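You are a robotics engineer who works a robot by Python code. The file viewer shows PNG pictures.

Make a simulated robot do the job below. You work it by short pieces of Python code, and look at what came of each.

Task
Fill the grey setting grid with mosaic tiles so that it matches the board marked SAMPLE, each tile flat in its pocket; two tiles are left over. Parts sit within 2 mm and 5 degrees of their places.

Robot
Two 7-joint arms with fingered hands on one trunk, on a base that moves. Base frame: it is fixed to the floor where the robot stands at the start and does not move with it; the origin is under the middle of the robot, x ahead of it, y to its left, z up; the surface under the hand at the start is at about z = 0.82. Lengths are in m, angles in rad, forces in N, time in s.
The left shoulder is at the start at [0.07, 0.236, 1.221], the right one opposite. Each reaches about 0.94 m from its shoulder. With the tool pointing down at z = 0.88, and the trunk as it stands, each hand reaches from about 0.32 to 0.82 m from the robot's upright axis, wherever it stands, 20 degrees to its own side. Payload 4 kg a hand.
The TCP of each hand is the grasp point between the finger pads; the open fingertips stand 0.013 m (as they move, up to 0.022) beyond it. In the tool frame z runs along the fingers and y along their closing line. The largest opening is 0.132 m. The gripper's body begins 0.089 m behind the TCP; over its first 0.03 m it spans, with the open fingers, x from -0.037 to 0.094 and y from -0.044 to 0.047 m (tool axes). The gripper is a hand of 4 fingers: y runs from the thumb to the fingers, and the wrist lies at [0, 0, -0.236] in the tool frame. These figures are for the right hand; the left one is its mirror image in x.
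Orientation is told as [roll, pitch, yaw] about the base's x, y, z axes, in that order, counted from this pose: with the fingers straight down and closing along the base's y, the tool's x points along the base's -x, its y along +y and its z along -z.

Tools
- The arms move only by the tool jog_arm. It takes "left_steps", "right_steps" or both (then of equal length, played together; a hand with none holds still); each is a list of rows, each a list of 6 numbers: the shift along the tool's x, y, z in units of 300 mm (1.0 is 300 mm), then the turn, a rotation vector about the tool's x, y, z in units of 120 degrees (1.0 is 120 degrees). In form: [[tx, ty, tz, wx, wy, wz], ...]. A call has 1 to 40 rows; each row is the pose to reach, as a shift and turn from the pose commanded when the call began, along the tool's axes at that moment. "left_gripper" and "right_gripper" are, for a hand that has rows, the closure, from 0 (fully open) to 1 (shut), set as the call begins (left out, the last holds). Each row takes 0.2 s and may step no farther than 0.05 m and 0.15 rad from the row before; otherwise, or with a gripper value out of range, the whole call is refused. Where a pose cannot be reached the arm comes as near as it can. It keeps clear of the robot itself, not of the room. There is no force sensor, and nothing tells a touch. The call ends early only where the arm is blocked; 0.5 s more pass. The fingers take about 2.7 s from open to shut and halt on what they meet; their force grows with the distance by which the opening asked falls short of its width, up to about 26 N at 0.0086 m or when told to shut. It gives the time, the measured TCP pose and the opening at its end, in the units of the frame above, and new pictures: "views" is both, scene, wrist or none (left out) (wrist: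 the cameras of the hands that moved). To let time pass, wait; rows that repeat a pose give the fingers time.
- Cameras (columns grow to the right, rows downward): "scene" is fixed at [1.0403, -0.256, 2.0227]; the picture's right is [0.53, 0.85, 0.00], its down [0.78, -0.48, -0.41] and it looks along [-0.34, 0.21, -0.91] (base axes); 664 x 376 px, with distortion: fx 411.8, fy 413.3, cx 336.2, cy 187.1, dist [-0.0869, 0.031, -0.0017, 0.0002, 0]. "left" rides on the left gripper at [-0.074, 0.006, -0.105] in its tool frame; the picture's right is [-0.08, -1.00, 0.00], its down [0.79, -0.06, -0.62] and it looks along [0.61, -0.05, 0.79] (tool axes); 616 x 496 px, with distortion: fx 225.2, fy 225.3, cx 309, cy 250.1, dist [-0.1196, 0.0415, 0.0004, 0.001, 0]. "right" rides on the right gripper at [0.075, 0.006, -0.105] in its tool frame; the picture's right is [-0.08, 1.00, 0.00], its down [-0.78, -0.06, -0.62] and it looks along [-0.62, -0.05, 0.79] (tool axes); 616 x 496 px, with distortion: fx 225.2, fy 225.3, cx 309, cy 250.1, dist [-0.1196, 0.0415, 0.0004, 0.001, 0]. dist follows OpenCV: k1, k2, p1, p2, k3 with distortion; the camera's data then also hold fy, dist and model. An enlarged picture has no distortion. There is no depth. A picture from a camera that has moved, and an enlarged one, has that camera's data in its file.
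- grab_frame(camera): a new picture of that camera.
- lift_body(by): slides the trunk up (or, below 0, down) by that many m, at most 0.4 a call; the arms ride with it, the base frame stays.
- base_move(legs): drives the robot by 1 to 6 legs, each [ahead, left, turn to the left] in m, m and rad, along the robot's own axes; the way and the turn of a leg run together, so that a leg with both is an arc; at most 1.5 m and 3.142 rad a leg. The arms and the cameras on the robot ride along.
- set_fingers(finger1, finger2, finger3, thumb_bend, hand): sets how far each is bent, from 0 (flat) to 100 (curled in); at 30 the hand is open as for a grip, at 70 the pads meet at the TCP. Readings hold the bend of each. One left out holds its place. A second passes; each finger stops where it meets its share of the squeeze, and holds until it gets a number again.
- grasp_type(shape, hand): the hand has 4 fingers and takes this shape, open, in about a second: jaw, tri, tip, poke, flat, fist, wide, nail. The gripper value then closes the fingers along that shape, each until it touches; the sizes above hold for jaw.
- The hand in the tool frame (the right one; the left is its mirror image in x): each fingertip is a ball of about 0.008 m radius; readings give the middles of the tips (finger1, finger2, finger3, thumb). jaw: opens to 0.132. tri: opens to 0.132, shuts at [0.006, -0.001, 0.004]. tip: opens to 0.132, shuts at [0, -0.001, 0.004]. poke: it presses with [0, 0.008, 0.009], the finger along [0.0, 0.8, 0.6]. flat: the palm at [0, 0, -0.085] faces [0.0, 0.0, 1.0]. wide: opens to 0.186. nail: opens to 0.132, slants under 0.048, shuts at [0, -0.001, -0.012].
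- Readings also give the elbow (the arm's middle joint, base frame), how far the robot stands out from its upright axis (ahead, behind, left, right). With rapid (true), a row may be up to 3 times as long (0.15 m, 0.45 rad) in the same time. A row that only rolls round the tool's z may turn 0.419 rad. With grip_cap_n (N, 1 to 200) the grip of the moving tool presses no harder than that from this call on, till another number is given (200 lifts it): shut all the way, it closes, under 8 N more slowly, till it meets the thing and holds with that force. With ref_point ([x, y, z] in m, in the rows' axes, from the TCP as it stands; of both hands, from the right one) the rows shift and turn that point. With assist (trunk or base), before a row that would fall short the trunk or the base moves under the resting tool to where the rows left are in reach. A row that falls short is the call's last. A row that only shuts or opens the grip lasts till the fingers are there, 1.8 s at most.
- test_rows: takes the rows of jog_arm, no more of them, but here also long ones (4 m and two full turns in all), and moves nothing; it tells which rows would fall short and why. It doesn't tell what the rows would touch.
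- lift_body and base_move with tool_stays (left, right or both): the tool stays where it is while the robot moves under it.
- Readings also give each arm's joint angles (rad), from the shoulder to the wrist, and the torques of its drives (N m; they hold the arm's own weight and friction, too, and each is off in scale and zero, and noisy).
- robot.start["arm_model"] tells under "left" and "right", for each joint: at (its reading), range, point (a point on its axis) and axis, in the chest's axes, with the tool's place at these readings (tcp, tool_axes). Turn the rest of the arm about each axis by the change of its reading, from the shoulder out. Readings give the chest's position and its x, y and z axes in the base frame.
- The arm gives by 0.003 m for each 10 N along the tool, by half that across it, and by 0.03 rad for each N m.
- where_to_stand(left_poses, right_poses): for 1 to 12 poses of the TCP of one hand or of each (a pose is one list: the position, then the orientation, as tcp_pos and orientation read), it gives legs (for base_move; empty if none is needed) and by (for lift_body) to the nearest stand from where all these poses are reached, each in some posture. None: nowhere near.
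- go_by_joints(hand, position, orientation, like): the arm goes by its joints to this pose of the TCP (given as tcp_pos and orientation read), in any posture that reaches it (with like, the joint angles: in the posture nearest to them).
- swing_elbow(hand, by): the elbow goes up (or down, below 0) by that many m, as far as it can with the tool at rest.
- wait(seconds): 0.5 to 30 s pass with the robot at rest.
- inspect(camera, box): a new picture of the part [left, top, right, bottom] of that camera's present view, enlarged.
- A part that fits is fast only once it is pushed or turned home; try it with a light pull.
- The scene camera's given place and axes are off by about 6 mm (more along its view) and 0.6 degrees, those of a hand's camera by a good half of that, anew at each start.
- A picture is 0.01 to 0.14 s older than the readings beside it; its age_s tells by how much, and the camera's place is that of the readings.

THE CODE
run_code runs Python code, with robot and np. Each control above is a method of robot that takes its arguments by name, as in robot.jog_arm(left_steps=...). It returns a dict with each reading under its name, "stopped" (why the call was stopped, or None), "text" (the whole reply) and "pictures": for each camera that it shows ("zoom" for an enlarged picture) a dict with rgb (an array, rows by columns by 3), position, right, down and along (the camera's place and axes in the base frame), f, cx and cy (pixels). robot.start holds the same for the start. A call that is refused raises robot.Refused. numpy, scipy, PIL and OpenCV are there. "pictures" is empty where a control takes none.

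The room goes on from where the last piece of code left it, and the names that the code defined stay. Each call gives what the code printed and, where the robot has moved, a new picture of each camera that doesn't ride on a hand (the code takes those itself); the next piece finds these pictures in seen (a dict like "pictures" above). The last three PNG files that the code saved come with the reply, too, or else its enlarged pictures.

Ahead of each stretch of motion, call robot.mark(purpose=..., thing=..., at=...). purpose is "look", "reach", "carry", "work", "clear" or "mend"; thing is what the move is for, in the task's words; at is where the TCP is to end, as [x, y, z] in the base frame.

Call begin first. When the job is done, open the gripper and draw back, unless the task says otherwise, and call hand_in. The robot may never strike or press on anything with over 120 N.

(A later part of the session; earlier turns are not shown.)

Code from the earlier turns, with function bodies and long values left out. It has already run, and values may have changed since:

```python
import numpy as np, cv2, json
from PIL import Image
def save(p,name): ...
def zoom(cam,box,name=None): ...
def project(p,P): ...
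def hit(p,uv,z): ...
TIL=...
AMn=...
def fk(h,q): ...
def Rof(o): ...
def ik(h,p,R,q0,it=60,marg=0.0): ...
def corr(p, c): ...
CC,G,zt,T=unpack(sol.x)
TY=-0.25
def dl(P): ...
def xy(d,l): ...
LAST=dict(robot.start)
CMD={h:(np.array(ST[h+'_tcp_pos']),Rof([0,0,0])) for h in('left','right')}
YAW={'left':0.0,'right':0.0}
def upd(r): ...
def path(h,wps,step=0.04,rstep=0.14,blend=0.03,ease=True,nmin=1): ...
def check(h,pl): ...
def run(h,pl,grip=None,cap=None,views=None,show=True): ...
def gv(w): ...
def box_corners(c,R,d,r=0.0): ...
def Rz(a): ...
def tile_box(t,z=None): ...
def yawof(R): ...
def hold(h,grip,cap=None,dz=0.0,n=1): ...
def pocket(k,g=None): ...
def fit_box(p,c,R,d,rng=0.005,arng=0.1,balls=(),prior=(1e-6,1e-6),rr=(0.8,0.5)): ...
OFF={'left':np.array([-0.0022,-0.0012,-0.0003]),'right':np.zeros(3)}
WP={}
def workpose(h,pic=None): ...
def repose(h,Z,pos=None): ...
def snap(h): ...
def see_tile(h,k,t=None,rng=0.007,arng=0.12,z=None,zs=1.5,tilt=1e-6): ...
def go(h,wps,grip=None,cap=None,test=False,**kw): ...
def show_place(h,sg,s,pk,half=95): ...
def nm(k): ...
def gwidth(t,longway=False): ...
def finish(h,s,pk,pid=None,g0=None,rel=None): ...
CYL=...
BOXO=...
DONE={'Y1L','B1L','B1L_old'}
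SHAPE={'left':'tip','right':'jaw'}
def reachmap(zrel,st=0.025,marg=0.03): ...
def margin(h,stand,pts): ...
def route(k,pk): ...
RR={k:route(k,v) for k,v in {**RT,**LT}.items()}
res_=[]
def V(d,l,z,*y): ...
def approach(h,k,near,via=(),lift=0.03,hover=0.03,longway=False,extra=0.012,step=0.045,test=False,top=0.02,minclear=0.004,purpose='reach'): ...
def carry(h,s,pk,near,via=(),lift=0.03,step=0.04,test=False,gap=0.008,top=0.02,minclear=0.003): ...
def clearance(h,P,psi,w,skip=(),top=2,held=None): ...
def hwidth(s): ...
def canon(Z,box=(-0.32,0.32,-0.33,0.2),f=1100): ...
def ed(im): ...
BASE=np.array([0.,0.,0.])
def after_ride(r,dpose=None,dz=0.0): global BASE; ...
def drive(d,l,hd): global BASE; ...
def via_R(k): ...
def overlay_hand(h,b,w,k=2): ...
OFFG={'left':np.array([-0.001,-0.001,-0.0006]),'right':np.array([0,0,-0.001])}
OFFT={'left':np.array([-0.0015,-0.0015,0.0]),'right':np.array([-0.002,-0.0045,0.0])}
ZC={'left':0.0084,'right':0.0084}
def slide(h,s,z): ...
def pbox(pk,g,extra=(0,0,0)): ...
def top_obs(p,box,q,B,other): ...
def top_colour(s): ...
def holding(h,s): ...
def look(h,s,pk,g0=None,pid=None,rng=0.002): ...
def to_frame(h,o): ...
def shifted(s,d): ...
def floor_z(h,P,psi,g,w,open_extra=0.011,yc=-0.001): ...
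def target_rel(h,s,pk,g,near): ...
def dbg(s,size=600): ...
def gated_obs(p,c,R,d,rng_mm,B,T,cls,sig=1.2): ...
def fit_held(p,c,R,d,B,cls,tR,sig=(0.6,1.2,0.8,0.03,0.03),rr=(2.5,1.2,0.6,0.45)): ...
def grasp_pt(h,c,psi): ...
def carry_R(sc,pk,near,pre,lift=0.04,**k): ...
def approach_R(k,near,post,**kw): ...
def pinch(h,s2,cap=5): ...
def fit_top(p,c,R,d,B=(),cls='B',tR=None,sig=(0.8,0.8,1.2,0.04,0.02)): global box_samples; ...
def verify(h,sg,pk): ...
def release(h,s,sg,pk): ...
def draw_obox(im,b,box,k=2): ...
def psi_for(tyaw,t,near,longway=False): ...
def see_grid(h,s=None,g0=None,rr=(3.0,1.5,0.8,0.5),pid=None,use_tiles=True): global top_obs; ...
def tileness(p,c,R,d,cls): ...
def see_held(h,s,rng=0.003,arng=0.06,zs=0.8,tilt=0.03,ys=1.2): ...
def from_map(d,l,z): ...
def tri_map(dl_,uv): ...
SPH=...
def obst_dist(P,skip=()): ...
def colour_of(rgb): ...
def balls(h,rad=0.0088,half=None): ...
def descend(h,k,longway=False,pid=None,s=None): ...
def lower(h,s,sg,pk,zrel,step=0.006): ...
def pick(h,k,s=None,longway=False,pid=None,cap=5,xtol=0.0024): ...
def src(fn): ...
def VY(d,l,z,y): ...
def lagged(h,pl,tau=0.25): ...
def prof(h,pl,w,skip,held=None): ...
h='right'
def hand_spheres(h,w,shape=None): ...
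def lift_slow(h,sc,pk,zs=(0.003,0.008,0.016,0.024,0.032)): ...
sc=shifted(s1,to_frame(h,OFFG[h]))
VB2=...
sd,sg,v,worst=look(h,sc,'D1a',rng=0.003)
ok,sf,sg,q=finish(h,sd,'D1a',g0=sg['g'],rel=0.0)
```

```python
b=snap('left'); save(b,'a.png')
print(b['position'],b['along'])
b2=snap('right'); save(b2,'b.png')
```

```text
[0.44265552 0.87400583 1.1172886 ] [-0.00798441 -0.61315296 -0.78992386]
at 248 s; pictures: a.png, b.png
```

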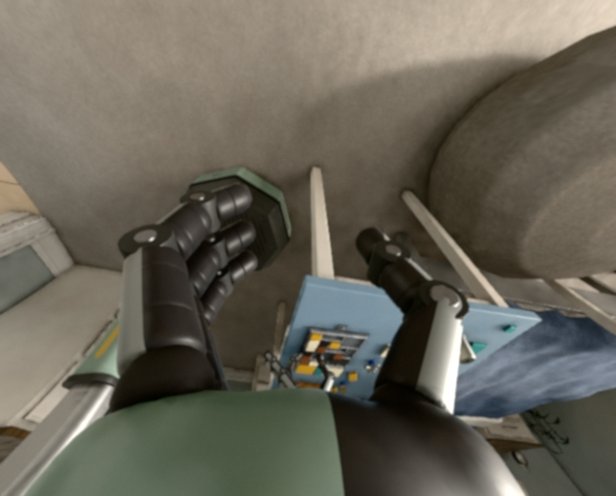

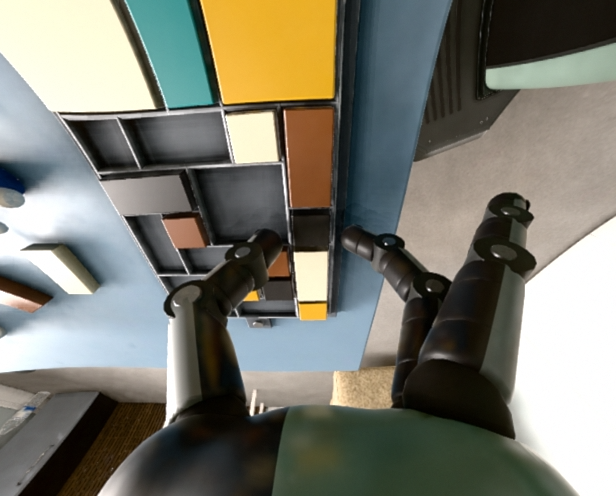

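```python
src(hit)
Z=repose('left',zoom('left',[170,140,370,300],'a.png'))
Zc=corr(Z,CC['left'])
for uv in [(310,168),(321,168),(402,193),(412,190)]:
    print(uv,np.round(dl(hit(b,uv,0.0)[:2]),3))
for uv in [(307,277),(540,317)]:
    print('table corner',np.round(dl(hit(b,uv,0.82)[:2]),3))
```

```text
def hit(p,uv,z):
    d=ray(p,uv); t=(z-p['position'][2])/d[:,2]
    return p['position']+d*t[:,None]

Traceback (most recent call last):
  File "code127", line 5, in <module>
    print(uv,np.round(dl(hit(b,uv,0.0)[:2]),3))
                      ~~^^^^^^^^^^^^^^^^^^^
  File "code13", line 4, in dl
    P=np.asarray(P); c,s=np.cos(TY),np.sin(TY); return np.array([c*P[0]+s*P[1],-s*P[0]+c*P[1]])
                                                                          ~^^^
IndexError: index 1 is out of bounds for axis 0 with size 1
at 248 s; pictures: a.png
```

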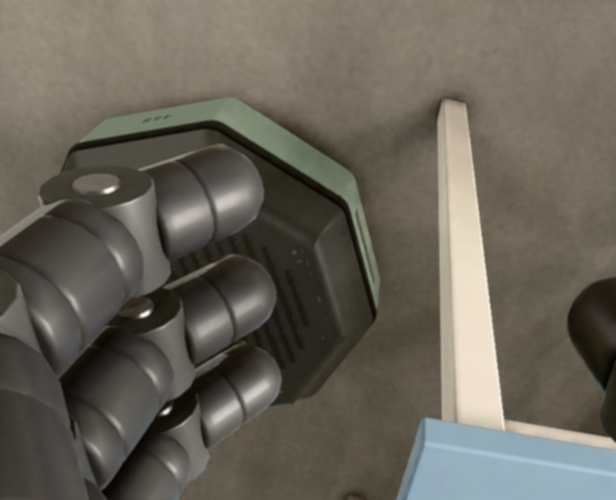

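```python
H=lambda p,uv,z: hit(p,np.array([uv],float),z)[0]
for uv in [(437,110),(443,98),(466,101)]:
    print('leg',uv,np.round(dl(H(Zc,uv,0.0)[:2]),3))
for uv in [(426,419)]:
    print('table corner',np.round(dl(H(Zc,uv,0.82)[:2]),3))
for uv in [(105,119),(233,97),(355,178),(381,283)]:
    for z in (0.03,):
        P=H(Zc,uv,z); print('base',uv,np.round(dl(P[:2]),3),'robot frame',np.round(Rz(-BASE[2])[:2,:2]@(P[:2]-BASE[:2]),3))
for uv in [(215,128),(345,205),(376,318)]:
    for z in (0.15,0.2):
        P=H(Zc,uv,z); print('base top',uv,z,'robot frame',np.round(Rz(-BASE[2])[:2,:2]@(P[:2]-BASE[:2]),3))
print(dl(BASE[:2]))
```

```text
leg (437, 110) [0.307 0.605]
leg (443, 98) [0.312 0.626]
leg (466, 101) [0.351 0.63 ]
table corner [0.277 0.674]
base (105, 119) [-0.228  0.472] robot frame [-0.125  0.257]
base (233, 97) [-0.023  0.558] robot frame [0.097 0.257]
base (355, 178) [0.192 0.466] robot frame [0.26  0.089]
base (381, 283) [0.277 0.262] robot frame [ 0.26  -0.131]
base top (215, 128) 0.15 robot frame [0.096 0.249]
base top (215, 128) 0.2 robot frame [0.115 0.264]
base top (345, 205) 0.15 robot frame [0.257 0.096]
base top (345, 205) 0.2 robot frame [0.268 0.119]
base top (376, 318) 0.15 robot frame [ 0.258 -0.129]
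base top (376, 318) 0.2 robot frame [ 0.269 -0.095]
[-0.01330496  0.28290307]
at 248 s; pictures: none, as the robot has not moved
```

```python
from matplotlib.path import Path as _P
OCT=np.array([[0.26,0.11],[0.11,0.26],[-0.11,0.26],[-0.26,0.11],[-0.26,-0.11],[-0.11,-0.26],[0.11,-0.26],[0.26,-0.11]])
def legclear(d,l,hd):
    out=9
    for q in([0.307,0.585],[0.307,0.63],[0.35,0.585]):
        v=Rz(-hd)[:2,:2]@(np.array(q)-[d,l])
        for a,b_ in zip(OCT,np.roll(OCT,-1,0)):
            t=np.clip((v-a)@(b_-a)/((b_-a)@(b_-a)),0,1); out=min(out,np.linalg.norm(v-a-t*(b_-a)))
    return out
KS=['Y2','C2L','T2L','B2L','B4','T4','T1']
res_=[]
for d_ in np.arange(0.02,0.14,0.01):
  for l_ in np.arange(0.24,0.47,0.02):
    for hd in np.arange(-0.6,0.21,0.05):
      lc=legclear(d_,l_,hd)
      if lc<0.035: continue
      for dz in(0.0,0.05,0.1):
        ms=[margin('left',(d_,l_,hd,dz),RR[k]).min() for k in KS]
        res_.append((min(ms),d_,l_,hd,dz,lc,ms))
res_.sort(key=lambda a:-a[0])
for r_ in res_[:12]: print(np.round(r_[:6],3),np.round(np.array(r_[6])*1e3))
print()
for r_ in [q for q in res_ if q[4]==0.1][:12]: print(np.round(r_[:6],3),np.round(np.array(r_[6])*1e3))
```

```text
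Traceback (most recent call last):
  File "code129", line 1, in <module>
    from matplotlib.path import Path as _P
ModuleNotFoundError: No module named 'matplotlib'
at 248 s; pictures: none, as the robot has not moved
```

```python
OCT=np.array([[0.26,0.11],[0.11,0.26],[-0.11,0.26],[-0.26,0.11],[-0.26,-0.11],[-0.11,-0.26],[0.11,-0.26],[0.26,-0.11]])
def legclear(d,l,hd):
    out=9
    for q in([0.307,0.585],[0.307,0.63],[0.35,0.585]):
        v=Rz(-hd)[:2,:2]@(np.array(q)-[d,l])
        if np.linalg.norm(v)<0.26: return -1
        for a,b_ in zip(OCT,np.roll(OCT,-1,0)):
            t=np.clip((v-a)@(b_-a)/((b_-a)@(b_-a)),0,1); out=min(out,np.linalg.norm(v-a-t*(b_-a)))
    return out
KS=['Y2','C2L','T2L','B2L','B4','T4','T1']
res_=[]
for d_ in np.arange(0.02,0.14,0.01):
  for l_ in np.arange(0.24,0.47,0.02):
    for hd in np.arange(-0.6,0.21,0.05):
      lc=legclear(d_,l_,hd)
      if lc<0.035: continue
      for dz in(0.0,0.05,0.1):
        ms=[margin('left',(d_,l_,hd,dz),RR[k]).min() for k in KS]
        res_.append((min(ms),d_,l_,hd,dz,lc,ms))
res_.sort(key=lambda a:-a[0])
for r_ in res_[:12]: print(np.round(r_[:6],3),np.round(np.array(r_[6])*1e3))
print()
for r_ in [q for q in res_ if q[4]==0.1][:12]: print(np.round(r_[:6],3),np.round(np.array(r_[6])*1e3))
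for k in KS: print(k,np.round(RR[k][[0,-1]],3).tolist())
```

```text
[ 0.015  0.03   0.46  -0.5    0.1    0.039] [107.  68.  15.  91.  53.  40.  18.]
[ 0.014  0.03   0.46  -0.45   0.1    0.041] [118.  78.  28.  91.  45.  25.  14.]
[ 0.013  0.04   0.44  -0.4    0.1    0.04 ] [109.  68.  20.  77.  59.  24.  13.]
[ 0.013  0.05   0.42  -0.35   0.1    0.041] [99. 59. 13. 63. 58. 24. 13.]
[ 0.013  0.05   0.4   -0.3    0.1    0.052] [100.  60.  15.  60.  47.  14.  13.]
[ 0.012  0.02   0.46  -0.55   0.1    0.047] [105.  64.  12. 101.  60.  34.  15.]
[ 0.012  0.02   0.44  -0.5    0.1    0.055] [105.  63.  13.  96.  54.  28.  12.]
[ 0.012  0.02   0.46  -0.4    0.05   0.051] [105.  66.  15. 101.  41.  18.  12.]
[ 0.011  0.02   0.46  -0.5    0.1    0.049] [115.  75.  22. 101.  44.  30.  11.]
[ 0.01   0.04   0.42  -0.4    0.1    0.048] [99. 59. 10. 73. 56. 32. 14.]
[ 0.009  0.06   0.38  -0.25   0.1    0.055] [92. 53.  9. 49. 48. 13. 11.]
[ 0.009  0.07   0.4   -0.25   0.1    0.037] [80. 41.  9. 41. 51. 11. 16.]

[ 0.015  0.03   0.46  -0.5    0.1    0.039] [107.  68.  15.  91.  53.  40.  18.]
[ 0.014  0.03   0.46  -0.45   0.1    0.041] [118.  78.  28.  91.  45.  25.  14.]
[ 0.013  0.04   0.44  -0.4    0.1    0.04 ] [109.  68.  20.  77.  59.  24.  13.]
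[ 0.013  0.05   0.42  -0.35   0.1    0.041] [99. 59. 13. 63. 58. 24. 13.]
[ 0.013  0.05   0.4   -0.3    0.1    0.052] [100.  60.  15.  60.  47.  14.  13.]
[ 0.012  0.02   0.46  -0.55   0.1    0.047] [105.  64.  12. 101.  60.  34.  15.]
[ 0.012  0.02   0.44  -0.5    0.1    0.055] [105.  63.  13.  96.  54.  28.  12.]
[ 0.011  0.02   0.46  -0.5    0.1    0.049] [115.  75.  22. 101.  44.  30.  11.]
[ 0.01   0.04   0.42  -0.4    0.1    0.048] [99. 59. 10. 73. 56. 32. 14.]
[ 0.009  0.06   0.38  -0.25   0.1    0.055] [92. 53.  9. 49. 48. 13. 11.]
[ 0.009  0.07   0.4   -0.25   0.1    0.037] [80. 41.  9. 41. 51. 11. 16.]
[ 0.009  0.04   0.44  -0.45   0.1    0.038] [98. 60.  9. 77. 58. 41. 17.]
Y2 [[0.514, 0.283, 0.833], [0.449, 0.428, 0.845]]
C2L [[0.547, 0.454, 0.833], [0.408, 0.442, 0.845]]
T2L [[0.629, 0.384, 0.833], [0.381, 0.495, 0.845]]
B2L [[0.617, 0.478, 0.833], [0.408, 0.36, 0.845]]
B4 [[0.733, 0.424, 0.833], [0.435, 0.482, 0.845]]
T4 [[0.788, 0.506, 0.833], [0.381, 0.401, 0.845]]
T1 [[0.816, 0.609, 0.833], [0.449, 0.361, 0.845]]
at 248 s; pictures: none, as the robot has not moved
```

```python
def ik_at(stand,P,psi,q0=None,h='left'):
    d_,l_,hd=stand; B=np.r_[xy(d_,l_),1.3225]; Rb=Rz(hd+TY)
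    m=AMn[h]; keep=m['rg'].copy(); m['rg'][6]=[-20,20]
    q=np.array([1.6,0.6,-1.9,1.8,-1.2,0,0.]) if q0 is None else q0
    p=Rb.T@(P-B); q=q.copy(); q[6]=-1.9+(psi-hd-TY)-np.arctan2(p[1]-0.236,p[0]-0.066)
    q,e=ik(h,p,Rb.T@Rof([0,0,psi]),q,it=80,marg=0.02); m['rg'][:]=keep
    return q,e
ST=(0.05,0.41,-0.32)
PKT={'T1':'T1','T4':'T4','B4':'B4','Y2':'Y2','C2L':'C2b','T2L':'T2a','B2L':'B2b'}
for k in KS:
    t=TIL[k]; print('==',k,np.round(t,3))
    for lw in ((False,True) if t[3]!=t[4] else (False,)):
        seenp=set()
        for near in np.arange(-2.2,3.6,0.4):
            psi=round(psi_for(t[2],t,near,lw),3)
            if psi in seenp or psi<-2.2 or psi>3.6: continue
            seenp.add(psi); P=grasp_pt('left',tile_box(t)[0],psi); q,e=ik_at(ST,P,psi)
            print('  lw',lw,'psi',round(psi,2),'e %.1f'%(e*1e3),np.round(q,2),[(round(v*1e3),n) for v,n in clearance('left',P,psi,gwidth(t,lw)+0.012,skip=(k,),top=2)])
    P=pocket(PKT[k],G); P[2]=0.85; q,e=ik_at(ST,P,-0.25); print('  place at -0.25: e %.1f'%(e*1e3),np.round(q,2))
```

```text
== Y2 [ 0.567  0.147 -1.477  2.     1.   ]
  lw False psi -1.48 e 0.0 [ 1.46  0.17 -2.01  1.51 -1.11 -0.08 -2.7 ] [(13, 'gridplate'), (18, 'gridtop')]
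  lw False psi 1.66 e 0.0 [ 1.46  0.17 -2.01  1.52 -1.11 -0.08  0.45] [(-5, 'gridtop'), (-1, 'gridplate')]
  lw True psi 0.09 e 0.0 [ 1.46  0.17 -2.01  1.52 -1.11 -0.08 -1.13] [(-4, 'crossL'), (0, 'gridtop')]
  lw True psi 3.24 e 0.0 [ 1.46  0.17 -2.01  1.51 -1.11 -0.08  2.02] [(-13, 'bvalve'), (19, 'gridplate')]
  place at -0.25: e 0.0 [ 1.48  0.57 -2.03  2.07 -1.15 -0.31 -1.37]
== C2L [ 0.642  0.305 -1.849  2.     1.   ]
  lw False psi -1.85 e 0.2 [ 1.48  0.65 -2.03  1.79 -1.08 -0.18 -3.3 ] [(5, 'B2L'), (22, 'T2L')]
  lw False psi 1.29 e 0.0 [ 1.47  0.65 -2.03  1.8  -1.08 -0.19 -0.16] [(20, 'crossL'), (22, 'gridplate')]
  lw True psi -0.28 e 0.0 [ 1.47  0.65 -2.03  1.8  -1.08 -0.18 -1.74] [(-12, 'crossL'), (14, 'B2L')]
  lw True psi 2.86 e 0.0 [ 1.47  0.65 -2.03  1.8  -1.08 -0.19  1.41] [(-12, 'crossL'), (28, 'T2L')]
  place at -0.25: e 0.2 [ 1.45  0.57 -2.06  2.19 -1.16 -0.39 -1.26]
== T2L [ 0.704  0.217 -1.258  2.     1.   ]
  lw False psi -1.26 e 0.0 [ 1.48  0.4  -2.02  1.37 -1.08  0.01 -2.84] [(20, 'B4'), (20, 'crossL')]
  lw False psi 1.88 e 0.0 [ 1.48  0.41 -2.02  1.38 -1.08  0.01  0.31] [(-2, 'crossL'), (35, 'B4')]
  lw True psi 0.31 e 0.0 [ 1.48  0.41 -2.02  1.38 -1.08  0.01 -1.27] [(2, 'B2L'), (10, 'sheet')]
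  lw True psi 3.46 e 0.0 [ 1.48  0.4  -2.02  1.37 -1.08  0.01  1.88] [(-8, 'sheet'), (8, 'shbase')]
  place at -0.25: e 0.0 [ 1.42  0.72 -2.1   2.33 -1.17 -0.5  -1.29]
== B2L [ 0.716  0.311 -1.302  2.     1.   ]
  lw False psi -1.3 e 0.0 [ 1.48  0.66 -2.03  1.58 -1.06 -0.07 -2.96] [(15, 'coneL'), (21, 'C2L')]
  lw False psi 1.84 e 0.0 [ 1.48  0.67 -2.03  1.59 -1.06 -0.08  0.19] [(2, 'C2L'), (13, 'coneL')]
  lw True psi 0.27 e 0.0 [ 1.48  0.67 -2.03  1.59 -1.06 -0.07 -1.39] [(21, 'C2L'), (22, 'T2L')]
  lw True psi 3.41 e 0.0 [ 1.48  0.66 -2.03  1.58 -1.06 -0.07  1.76] [(1, 'T2L'), (31, 'B4')]
  place at -0.25: e 0.0 [ 1.47  0.33 -2.02  2.02 -1.17 -0.29 -1.17]
== B4 [ 0.815  0.229 -0.709  2.     2.   ]
  lw False psi -0.71 e 0.0 [ 1.45  0.31 -2.07  0.88 -1.07  0.24 -2.62] [(3, 'T4'), (11, 'sheet')]
  lw False psi 0.86 e 0.0 [ 1.45  0.32 -2.07  0.9  -1.07  0.23 -1.04] [(30, 'coneL'), (31, 'B2L')]
  lw False psi 2.43 e 0.0 [ 1.45  0.32 -2.07  0.9  -1.07  0.23  0.53] [(11, 'sheet'), (12, 'T4')]
  place at -0.25: e 0.1 [ 1.46  0.74 -2.06  2.19 -1.14 -0.38 -1.43]
== T4 [ 0.889  0.295 -0.299  2.     2.   ]
  lw False psi -1.87 e 0.1 [ 1.4   0.29 -2.17  0.53 -1.06  0.44 -4.03] [(-5, 'coneL'), (44, 'B4')]
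  lw False psi -0.3 e 0.1 [ 1.4   0.3  -2.16  0.54 -1.06  0.44 -2.46] [(23, 'T1'), (23, 'B4')]
  lw False psi 1.27 e 0.1 [ 1.41  0.31 -2.15  0.57 -1.06  0.42 -0.88] [(-13, 'coneL'), (21, 'B4')]
  lw False psi 2.84 e 0.1 [ 1.4   0.3  -2.15  0.56 -1.06  0.43  0.69] [(4, 'B4'), (38, 'T1')]
  place at -0.25: e 0.0 [ 1.45  0.41 -2.05  2.17 -1.18 -0.38 -1.11]
== T1 [ 0.941  0.388 -0.283  1.     1.   ]
  lw False psi -1.85 e 0.1 [ 1.33  0.3  -2.44  0.26 -0.94  0.78 -4.09] [(53, 'coneL'), (53, 'T4')]
  lw False psi -0.28 e 0.1 [ 1.33  0.31 -2.43  0.27 -0.94  0.77 -2.53] [(36, 'T4'), (70, 'coneL')]
  lw False psi 1.29 e 0.1 [ 1.34  0.32 -2.39  0.28 -0.97  0.74 -0.99] [(37, 'coneL'), (46, 'T4')]
  lw False psi 2.86 e 0.1 [ 1.34  0.31 -2.4   0.28 -0.96  0.74  0.59] [(22, 'T4'), (49, 'coneL')]
  place at -0.25: e 0.0 [ 1.48  0.37 -2.01  1.93 -1.15 -0.24 -1.29]
at 248 s; pictures: none, as the robot has not moved
```

```python
h='right'; cur=CMD[h][0]+OFF[h]
for park in ((0.44,-0.22,1.12),(0.46,-0.25,1.10),(0.45,-0.19,1.15)):
    Pp=np.r_[BASE[:2]+Rz(BASE[2])[:2,:2]@park[:2],park[2]]
    wps=[(cur+[0,0,0.07],YAW[h]),((cur+Pp)/2+[0.01,0.045,0.055],YAW[h]),(Pp,YAW[h])]
    pl=path(h,[(np.array(p_)-OFF[h],y) for p_,y in wps],step=0.045,blend=0.04)
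    pl=[(CMD[h][0]+[0,0,0.012],YAW[h])]+[q_ for q_ in pl if np.linalg.norm(q_[0]-CMD[h][0])>0.02]
    print(park,np.round(dl(Pp[:2]),3),check(h,pl),prof(h,pl,0.1,()))
```

```text
(0.44, -0.22, 1.12) [0.478 0.25 ] every row is in reach [(9, 'gridtop'), (21, 'gridtop'), (60, 'gridtop'), (96, 'gridtop'), (130, 'gridtop'), (154, 'sample'), (162, 'sample'), (143, 'sample'), (127, 'sample'), (121, 'sample'), (124, 'sample'), (126, 'sample')]
(0.46, -0.25, 1.1) [0.508 0.23 ] every row is in reach [(9, 'gridtop'), (22, 'gridtop'), (62, 'gridtop'), (97, 'gridtop'), (128, 'gridtop'), (142, 'sample'), (141, 'sample'), (116, 'sample'), (97, 'sample'), (91, 'sample'), (96, 'sample'), (100, 'sample')]
(0.45, -0.19, 1.15) [0.475 0.282] every row is in reach [(9, 'gridtop'), (21, 'gridtop'), (61, 'gridtop'), (99, 'gridtop'), (135, 'gridtop'), (165, 'crossL'), (184, 'sample'), (170, 'sample'), (158, 'sample'), (155, 'sample'), (159, 'sample'), (161, 'sample')]
at 248 s; pictures: scene
```

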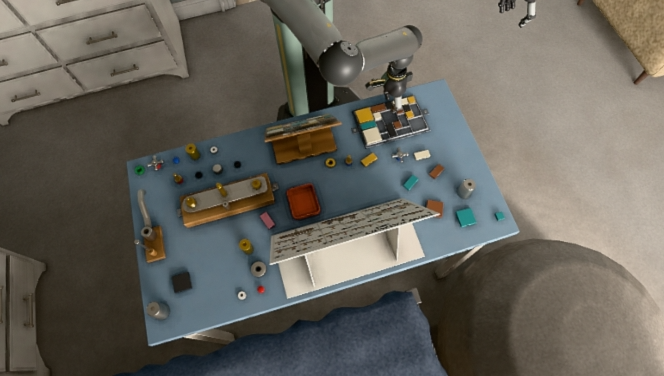

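```python
park=(0.44,-0.23,1.12)
Pp=np.r_[BASE[:2]+Rz(BASE[2])[:2,:2]@park[:2],park[2]]
wps=[(cur+[0,0,0.07],YAW[h]),((cur+Pp)/2+[0.01,0.045,0.055],YAW[h]),(Pp,YAW[h])]
pl=path(h,[(np.array(p_)-OFF[h],y) for p_,y in wps],step=0.045,blend=0.04)
pl=[(CMD[h][0]+[0,0,0.012],YAW[h])]+[q_ for q_ in pl if np.linalg.norm(q_[0]-CMD[h][0])>0.02]
assert check(h,pl).startswith('every')
robot.mark(purpose='clear',thing='small dark tile',at=[float(a) for a in Pp])
run(h,pl,grip=0.0)
zz=zoom('scene',[345,85,440,155],'a.png')
t=TIL['B4']
robot.mark(purpose='reach',thing=nm('B4'),at=[t[0],t[1],0.833])
r=drive(0.052,0.415,-0.32)
print(r['text'][:300]); print(np.round(dl(BASE[:2]),3),BASE[2]-TY)
```

```text
right t 250.9 rows 12 pos [0.5268 0.1133 1.1209] err mm [ 0.5 -4.1 -0.1] rot err [-0.0016  0.0024 -0.0001] w 0.1316 q [ 2.3   0.78 -2.11  2.15 -1.31  0.42  0.05] stopped None
leg [0.072 0.132] -0.717
heading -0.5668672691539395 -0.569 wanted [ 0.15305609  0.38923365 -0.57      ]
base [0.149, 0.3866, -0.569] chest [0.1507, 0.3853, 1.3202] [ 0.8436 -0.537  -0.0023] stopped None
left pos [0.7816 0.5283 1.0116] err [-2.2 -1.2  1.3] rot err [-0.0035 -0.0006  0.0024]
right pos [ 0.3988 -0.045   1.1227] err [-0.2 -3.   1.7] rot err [-0.0023  0.0046  0.002 ]
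time: 253.3
left_tcp_pos: [0.7816, 0.5283, 1.0116]
left_orientation: [-0.003, 0.002, 0.765]
left_width: 0.0609
left_shape: jaw
left_bend: [51.0, 52.0, 51.0, 52.0]
left_fingertips: [[-0.0228, 0.0392, 0.0048], [0.0005, 0.0376, 0.0049], [0.0231, 0.0394, 0.0049], [-0.0001, -0.0397, 0.0038]]
left_joint a
[0.049 0.411] -0.31793363457696966
at 253 s; pictures: scene, a.png
```

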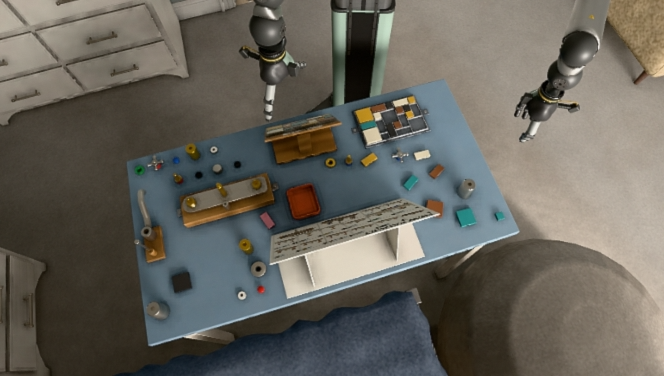

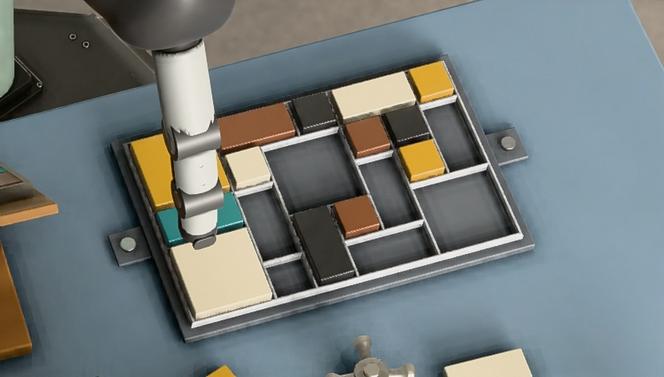

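```python
h='left'
to_frame(h,OFFT[h]) if h in WP else None
print(dl((CMD[h][0]+OFF[h])[:2]),YAW[h],SHAPE)
pl=approach(h,'B4',0.86,via=[V(0.70,0.47,0.955)],lift=0,step=0.045,test=True)
print(prof(h,pl,0.062,('B4',)))
print(sorted(prof(h,lagged(h,pl),0.062,('B4',)))[:4],len(pl))
```

```text
[0.6273509  0.70512988] 0.7626363934579219 {'left': 'jaw', 'right': 'tip'}
approach B4 psi 0.86 clearance 30 mm to coneL at row 8/10 every row is in reach
[(148, 'coneL'), (116, 'coneL'), (92, 'coneL'), (79, 'coneL'), (71, 'coneL'), (62, 'coneL'), (42, 'coneL'), (32, 'coneL'), (32, 'coneL'), (31, 'coneL')]
[(29, 'coneL'), (29, 'coneL'), (30, 'coneL'), (30, 'coneL')] 10
at 253 s; pictures: scene
```

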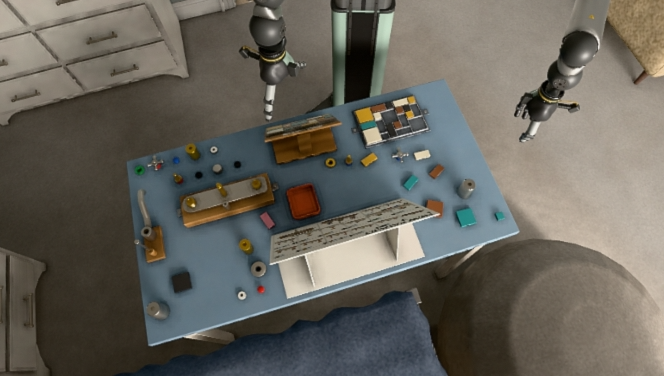

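```python
approach(h,'B4',0.86,via=[V(0.70,0.47,0.955)],lift=0,step=0.045)
sa=see_tile(h,'B4',rng=0.009); Image.fromarray(np.hstack([cv2.resize(sa['im'],(500,500)),dbg(sa,500)])).save('a.png')
save(sa['base'],'b.png') if 'base' in sa else print(list(sa))
```

```text
approach B4 psi 0.86 clearance 30 mm to coneL at row 8/10 every row is in reach
left t 256.4 rows 10 pos [0.816  0.2296 0.8629] err mm [ 0.  -2.2  0.7] rot err [-0.0056 -0.0004 -0.0002] w 0.0609 q [ 1.55  0.36 -2.1   1.03 -1.08  0.25 -0.98] stopped None
B4 lying [0.8129 0.2301 0.8252] yaw -0.7099 tilt [-0. -0.] n 135/165 e 0.06 in tool mm [ 1.   1.3 36.9]
at 256 s; pictures: scene, a.png, b.png
```

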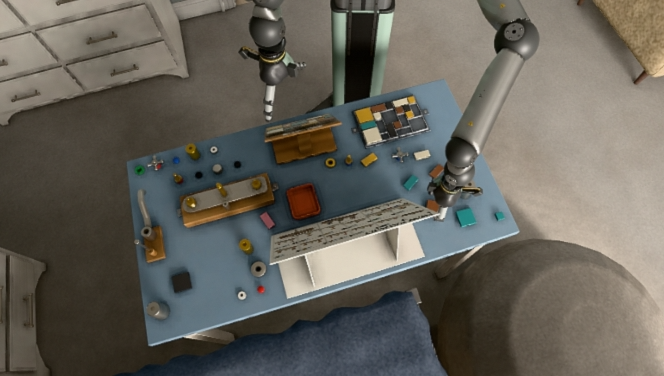

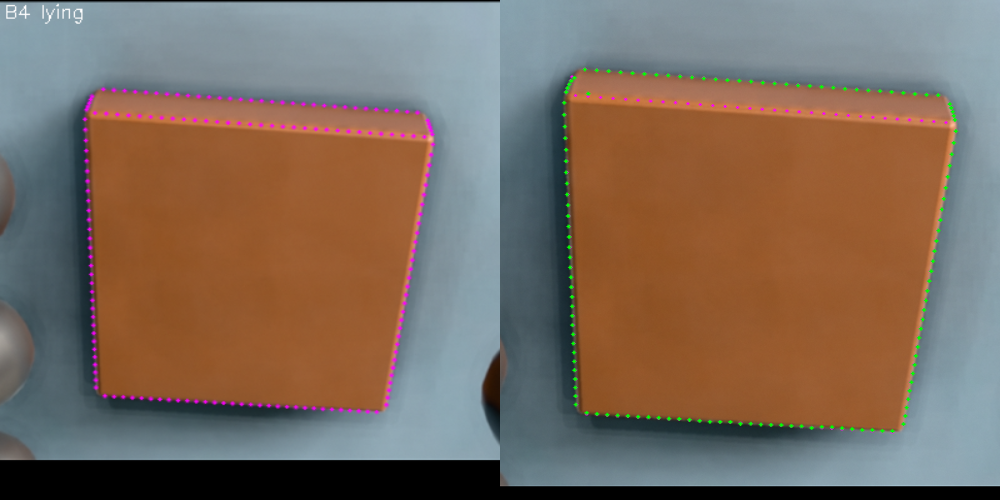

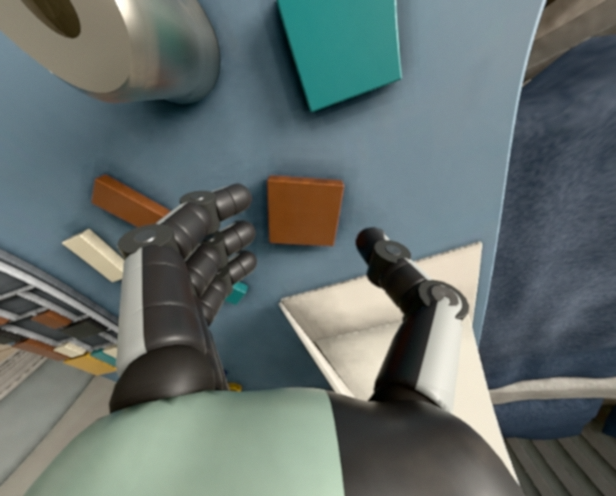

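```python
sc=pick(h,'B4',s=sa,cap=5)
print(sc['loc'],LAST['left_width'])
```

```text
left t 257.8 rows 5 pos [0.8146 0.2311 0.8346] err mm [ 0.7 -1.8  2.4] rot err [-0.005   0.0003  0.0015] w 0.0609 q [ 1.5   0.34 -2.11  0.98 -1.04  0.24 -0.99] stopped None
B4 lying [0.8126 0.2292 0.8222] yaw -0.7071 tilt [0. 0.] n 129/165 e 0.12 in tool mm [ 1.5 -1.6 10.1]
   TCP height by the readings 0.8346
Traceback (most recent call last):
  File "code136", line 1, in <module>
    sc=pick(h,'B4',s=sa,cap=5)
  File "code100", line 13, in pick
    assert sb['loc'][2]<ZC[h]+0.001 and sb['e']<0.2 and abs(sb['loc'][0]-GX[h])<0.003,'not placed for the pinch'
           ^^^^^^^^^^^^^^^^^^^^^^^^^^^^^^^^^^^^^^^^^^^^^^^^^^^^^^^^^^^^^^^^^^^^^^^^^^
AssertionError: not placed for the pinch
at 258 s; pictures: scene, b.png
```

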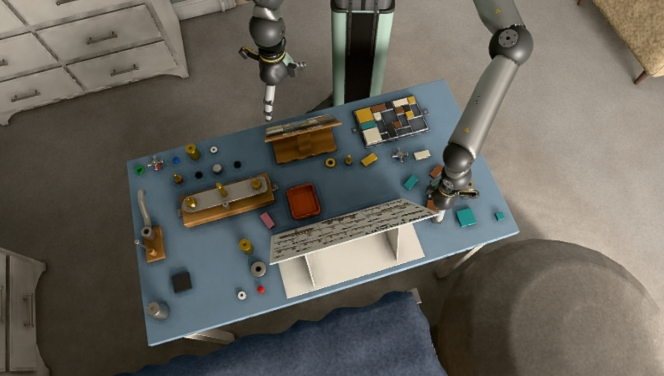

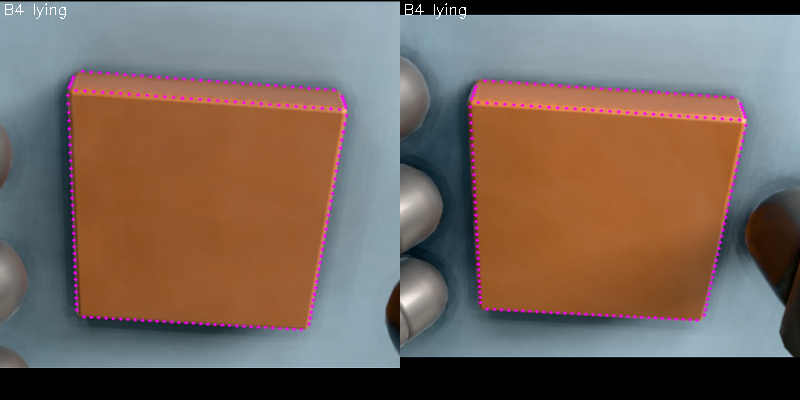

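```python
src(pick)
for zs_ in (0.6,2.0,4.0):
    sb=see_tile(h,'B4',t=[0.8126,0.2292,-0.7071,2,2],z=WP[h][0][2]-0.009-0.005,rng=0.003,arng=0.03,zs=zs_,tilt=1e-6)
sb2=see_tile(h,'B4',t=[0.8126,0.2292,-0.7071,2,2],z=WP[h][0][2]-0.009-0.005,rng=0.003,arng=0.03,zs=2,tilt=0.02)
print(LAST['left_joint torques'],LAST['left_fingertips'],CMD[h][0],OFF[h],WP[h][0],WP[h+'_read'])
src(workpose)
```

```text
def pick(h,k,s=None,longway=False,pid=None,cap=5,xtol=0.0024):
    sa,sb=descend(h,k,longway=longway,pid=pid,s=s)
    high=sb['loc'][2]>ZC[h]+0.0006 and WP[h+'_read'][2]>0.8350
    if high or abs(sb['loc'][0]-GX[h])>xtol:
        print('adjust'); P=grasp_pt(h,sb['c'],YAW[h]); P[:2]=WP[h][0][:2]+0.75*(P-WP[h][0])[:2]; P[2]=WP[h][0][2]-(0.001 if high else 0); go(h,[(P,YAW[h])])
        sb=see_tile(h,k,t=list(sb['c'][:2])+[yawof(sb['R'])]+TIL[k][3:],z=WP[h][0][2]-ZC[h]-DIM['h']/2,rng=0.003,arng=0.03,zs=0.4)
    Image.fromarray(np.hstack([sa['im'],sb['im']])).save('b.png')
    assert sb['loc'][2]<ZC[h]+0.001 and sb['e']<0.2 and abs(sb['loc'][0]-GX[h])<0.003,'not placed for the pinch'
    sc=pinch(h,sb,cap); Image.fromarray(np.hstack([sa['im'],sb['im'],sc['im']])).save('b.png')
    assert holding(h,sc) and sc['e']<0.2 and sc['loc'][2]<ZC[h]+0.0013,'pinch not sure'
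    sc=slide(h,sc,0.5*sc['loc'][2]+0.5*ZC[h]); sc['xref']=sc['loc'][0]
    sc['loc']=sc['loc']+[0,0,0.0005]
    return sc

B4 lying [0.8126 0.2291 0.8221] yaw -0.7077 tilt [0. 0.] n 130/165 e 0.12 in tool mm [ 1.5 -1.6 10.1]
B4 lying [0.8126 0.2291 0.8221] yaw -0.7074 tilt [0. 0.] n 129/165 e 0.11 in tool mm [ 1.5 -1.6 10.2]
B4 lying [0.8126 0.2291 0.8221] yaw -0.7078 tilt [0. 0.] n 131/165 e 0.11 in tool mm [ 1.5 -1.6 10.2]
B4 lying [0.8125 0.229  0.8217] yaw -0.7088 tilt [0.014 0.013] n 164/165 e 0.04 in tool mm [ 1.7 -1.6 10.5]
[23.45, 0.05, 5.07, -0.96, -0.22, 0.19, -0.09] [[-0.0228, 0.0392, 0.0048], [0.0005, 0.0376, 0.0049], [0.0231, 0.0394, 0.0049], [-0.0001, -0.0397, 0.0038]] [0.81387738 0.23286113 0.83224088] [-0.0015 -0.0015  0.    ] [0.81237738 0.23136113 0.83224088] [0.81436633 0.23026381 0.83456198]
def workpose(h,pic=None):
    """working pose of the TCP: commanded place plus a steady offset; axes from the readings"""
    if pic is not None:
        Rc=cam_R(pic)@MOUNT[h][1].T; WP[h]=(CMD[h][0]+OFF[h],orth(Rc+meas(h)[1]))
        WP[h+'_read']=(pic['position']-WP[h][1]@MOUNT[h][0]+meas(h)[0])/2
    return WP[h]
at 258 s; pictures: 1088_zoom.png, 1090_zoom.png, 1092_zoom.png
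```

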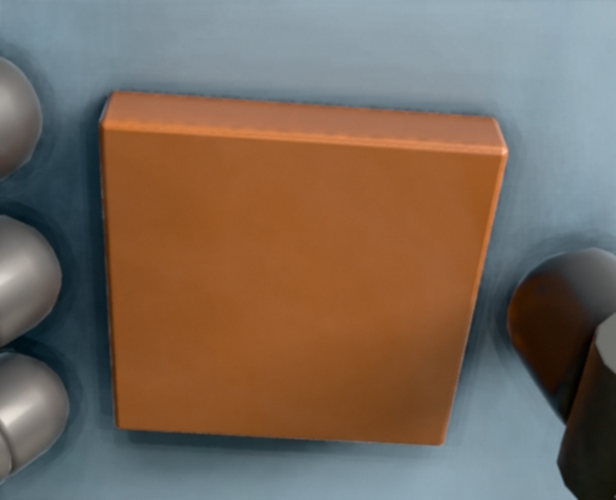

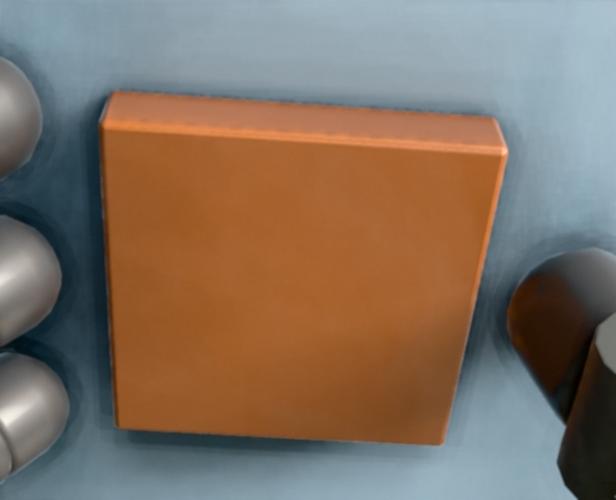

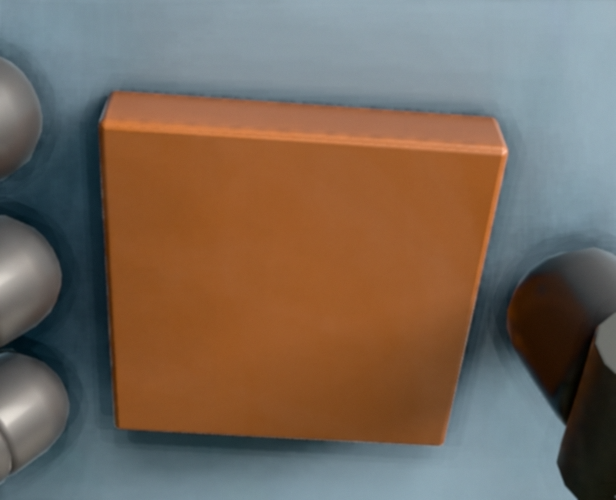

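```python
def finish_pick(h,k,sb,cap=5):
    sc=pinch(h,sb,cap); Image.fromarray(np.hstack([sb['im'],sc['im']])).save('b.png')
    assert holding(h,sc) and sc['e']<0.2 and sc['loc'][2]<ZC[h]+0.0016,'pinch not sure'
    sc=slide(h,sc,0.5*sc['loc'][2]+0.5*ZC[h]); sc['xref']=sc['loc'][0]
    sc['loc']=sc['loc']+[0,0,0.0005]
    return sc
go(h,[(WP[h][0]+[0,0,-0.0016],YAW[h])])
sb=see_tile(h,'B4',t=[0.8126,0.2292,-0.7071,2,2],z=WP[h][0][2]-0.009-0.005,rng=0.003,arng=0.03,zs=1.0)
print(LAST['left_joint torques'],WP[h+'_read'])
assert sb['loc'][2]<0.0095
sc=finish_pick(h,'B4',sb)
```

```text
left t 258.4 rows 1 pos [0.8148 0.231  0.8343] err mm [ 0.9 -1.9  3.7] rot err [-0.005   0.0003  0.0015] w 0.061 q [ 1.49  0.34 -2.11  0.97 -1.04  0.24 -0.99] stopped None
B4 lying [0.8123 0.2293 0.8208] yaw -0.7069 tilt [0. 0.] n 129/165 e 0.12 in tool mm [ 1.6 -1.3  9.9]
[20.25, -0.99, 5.03, -0.33, 0.05, 0.34, -0.03] [0.81460062 0.23014538 0.83425016]
Traceback (most recent call last):
  File "code138", line 10, in <module>
    assert sb['loc'][2]<0.0095
           ^^^^^^^^^^^^^^^^^^^
AssertionError
at 258 s; pictures: scene, 1096_zoom.png
```

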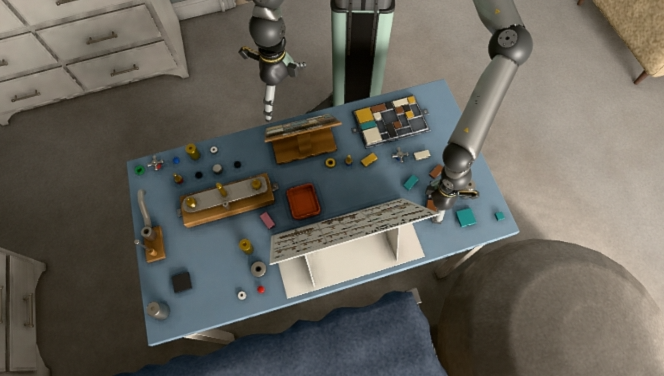

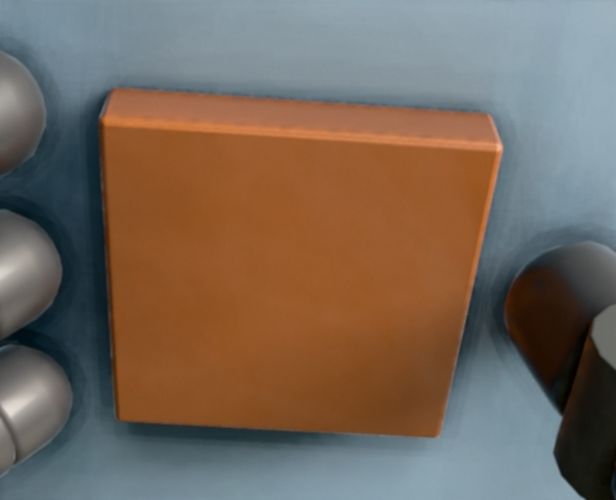

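```python
w=hwidth(sb)
r=hold(h,gv(w-0.008),cap=5,dz=0.0012,n=5); print(r[h+'_fingertips'],r[h+'_bend'],r[h+'_joint torques'])
s=dict(sb); s['loc']=np.array([sb['loc'][0],0.0,sb['loc'][2]])
sc=see_held(h,s,rng=0.004,zs=0.5,tilt=0.015,ys=3)
print(holding(h,sc))
Image.fromarray(dbg(sc,700)).save('a.png')
```

```text
left t 259.9 rows 5 pos [0.8126 0.2303 0.8339] err mm [-1.3 -2.6  2.1] rot err [-0.0022  0.0005  0.0015] w 0.0461 q [ 1.49  0.34 -2.11  0.98 -1.04  0.24 -0.99] stopped None
[[-0.0231, 0.0324, 0.0061], [-0.0005, 0.0315, 0.0044], [0.0228, 0.0328, 0.0049], [-0.0003, -0.0328, 0.0038]] [56.0, 55.0, 56.0, 56.0] [22.35, -0.61, 5.16, -1.36, 0.18, -0.1, -0.04]
B4 held [0.8124 0.2308 0.8227] yaw -0.7148 tilt [-0.    -0.006] n 135/220 e 0.03 in tool mm [ 0.4 -0.3  9.1]
   side points (16, 34)
True
at 260 s; pictures: scene, a.png
```

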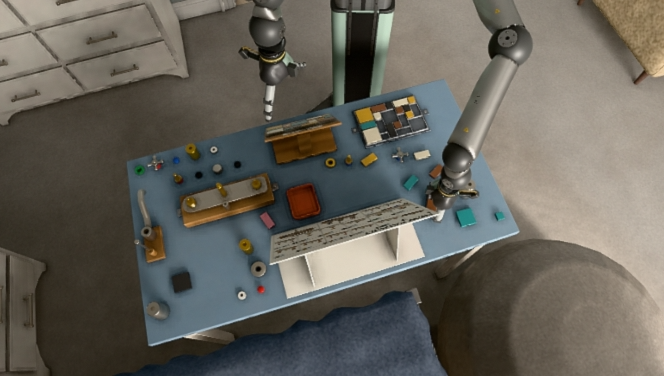

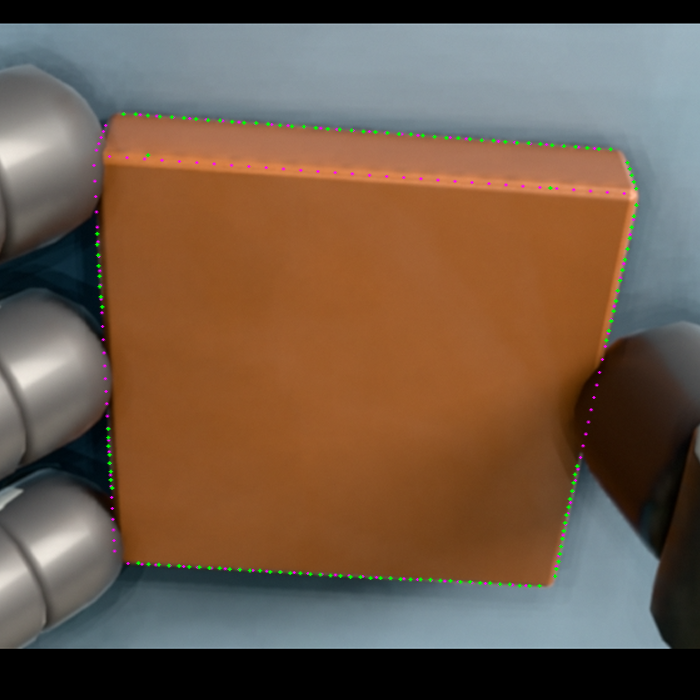

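```python
sc=slide(h,sc,0.5*sc['loc'][2]+0.5*ZC[h]); sc['xref']=sc['loc'][0]; sc['loc']=sc['loc']+[0,0,0.0005]
s1=lift_slow(h,sc,'B4',zs=(0.004,0.010,0.018,0.026,0.035))
sc=shifted(s1,to_frame(h,OFFG[h]))
for near in (-0.25,1.32,2.89):
    pl=carry(h,sc,'B4',near,via=[V(0.66,0.43,0.895),V(0.52,0.46,0.895)],lift=0,test=True)
    print(sorted(prof(h,lagged(h,pl),0.05,('B4','gridtop','gridplate'),held=sc))[:3],len(pl))
```

```text
left t 261.5 rows 5 pos [0.8127 0.2309 0.8681] err mm [-1.2 -2.   1.3] rot err [-0.0009  0.0021  0.0015] w 0.0465 q [ 1.57  0.37 -2.12  1.06 -1.07  0.26 -0.95] stopped None
True [[-0.0239, 0.0302, 0.0053], [-0.0005, 0.0315, 0.0044], [0.0235, 0.0306, 0.0052], [-0.0003, -0.0328, 0.0038]]
B4 held [0.8124 0.2306 0.8576] yaw -0.7119 tilt [ 0.013 -0.009] n 165/220 e 0.03 in tool mm [ 0.6 -0.6  9.2]
   side points (16, 34)
[ 0.00055861 -0.0005575   0.00920107] [ 0.00018635 -0.00033311  0.00924927]
carry B4 psi -0.25 release 0.5 mm over the shoulder; clearance 16 mm to gridtop at row 7/9 every row is in reach
[(31, 'crossL'), (32, 'coneL'), (32, 'coneL')] 10
carry B4 psi 1.32 release 5.0 mm over the shoulder; clearance 18 mm to gridtop at row 7/9 every row is in reach
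[(32, 'coneL'), (32, 'coneL'), (34, 'coneL')] 10
carry B4 psi 2.9 release 3.6 mm over the shoulder; clearance 17 mm to gridtop at row 14/16 every row is in reach
[(31, 'crossL'), (31, 'crossL'), (31, 'crossL')] 17
at 262 s; pictures: scene, a.png
```

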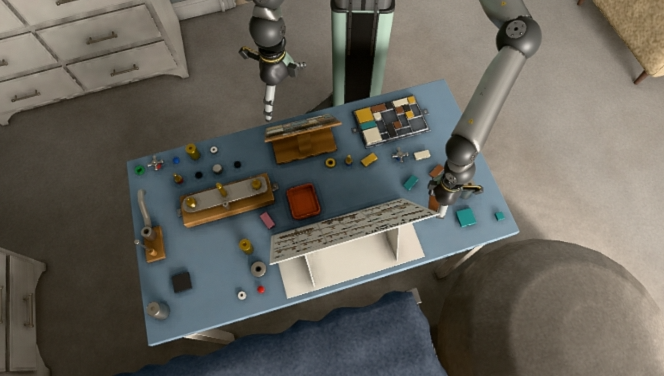

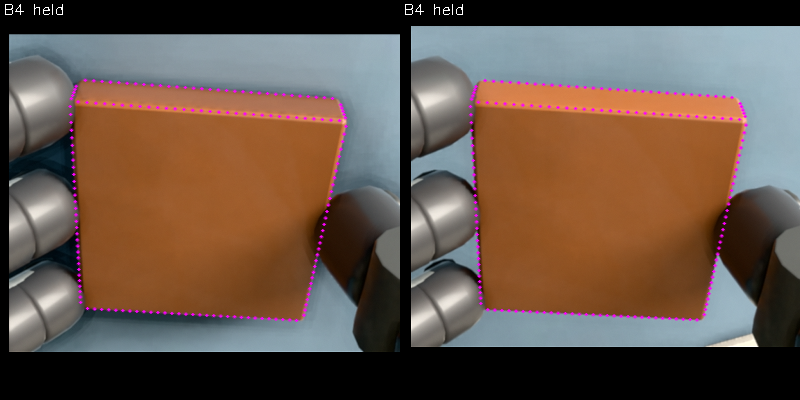

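```python
carry(h,sc,'B4',-0.25,via=[V(0.66,0.43,0.895),V(0.52,0.46,0.895)],lift=0)
sd,sg,v,worst=look(h,sc,'B4',rng=0.003)
print(v,worst,sg['g']-G,sg['e'],sg['n'])
Image.fromarray(np.hstack([show_place(h,sg,sd,'B4',130),dbg(sd,500)])).save('a.png')
```

```text
carry B4 psi -0.25 release 0.5 mm over the shoulder; clearance 16 mm to gridtop at row 7/9 every row is in reach
left t 263.9 rows 10 pos [0.5406 0.3595 0.8586] err mm [-1.6 -1.6  2.3] rot err [0.0005 0.0019 0.0074] w 0.0411 q [ 1.6   0.68 -2.2   2.22 -1.05 -0.34 -1.37] stopped None
Traceback (most recent call last):
  File "code141", line 2, in <module>
    sd,sg,v,worst=look(h,sc,'B4',rng=0.003)
                  ~~~~^^^^^^^^^^^^^^^^^^^^^
  File "code63", line 50, in look
    assert holding(h,s),'PINCH EMPTY %s'%LAST[h+'_width']
           ~~~~~~~^^^^^
AssertionError: PINCH EMPTY 0.0411
at 264 s; pictures: scene
```

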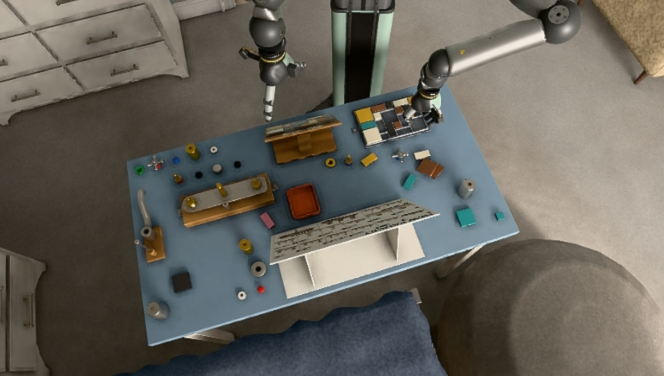

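```python
DONE.discard('B4')
z1=zoom('scene',[385,135,480,205],'a.png')
b=snap(h); save(b,'b.png')
print(LAST['left_fingertips'],LAST['left_bend'])
```

```text
[[-0.0227, 0.0288, 0.0058], [0.0008, 0.0284, 0.0049], [0.0229, 0.0289, 0.0055], [-0.0008, -0.0312, 0.0043]] [57.0, 57.0, 57.0, 58.0]
at 264 s; pictures: a.png, b.png
```

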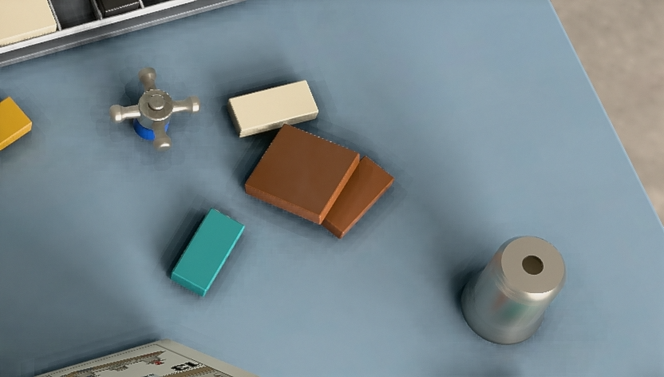

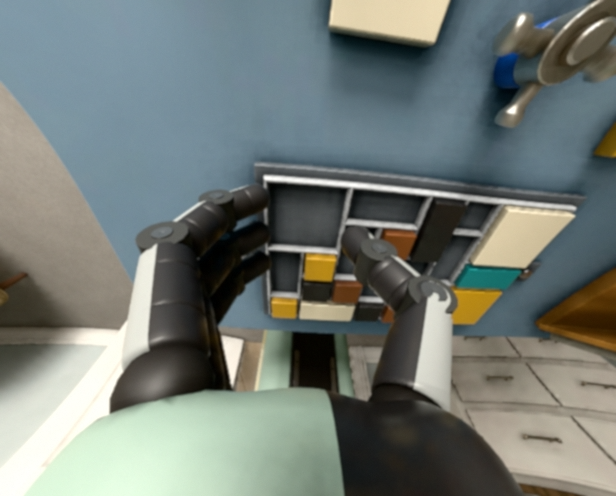

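```python
Z=zoom('scene',[398,143,462,187],'a.png'); p=corr(Z,CC['scene']); print(Z['rgb'].shape)
im=np.ascontiguousarray(Z['rgb']).astype(np.uint8).copy()
for k in ['C2L','T2L','B2L']:
    c,R,d=tile_box(TIL[k]); c2,R2,o,e,sc_=fit_box(p,c,R,d,0.004 if k!='B2L' else 0.0,0.1,rr=(0.8,0.5))
    print(k,np.round(c2,4),round(yawof(R2),3),round(e,3),len(o['S']),o['n'],'was',np.round(TIL[k][:3],4))
    for q_ in project(p,box_corners(c,R,d)): cv2.circle(im,tuple(np.round(q_).astype(int)),2,(255,0,255),-1)
Image.fromarray(im).resize((im.shape[1]*2,im.shape[0]*2),Image.BICUBIC).save('b.png')
```

```text
(377, 664, 3)
C2L [0.6426 0.3047 0.825 ] -1.851 0.075 129 165 was [ 0.6425  0.3047 -1.849 ]
T2L [0.7005 0.2153 0.825 ] -1.099 0.145 71 129 was [ 0.7039  0.2166 -1.2576]
B2L [0.7157 0.3106 0.825 ] -1.304 0.056 90 129 was [ 0.7158  0.3106 -1.3022]
at 264 s; pictures: a.png, b.png
```

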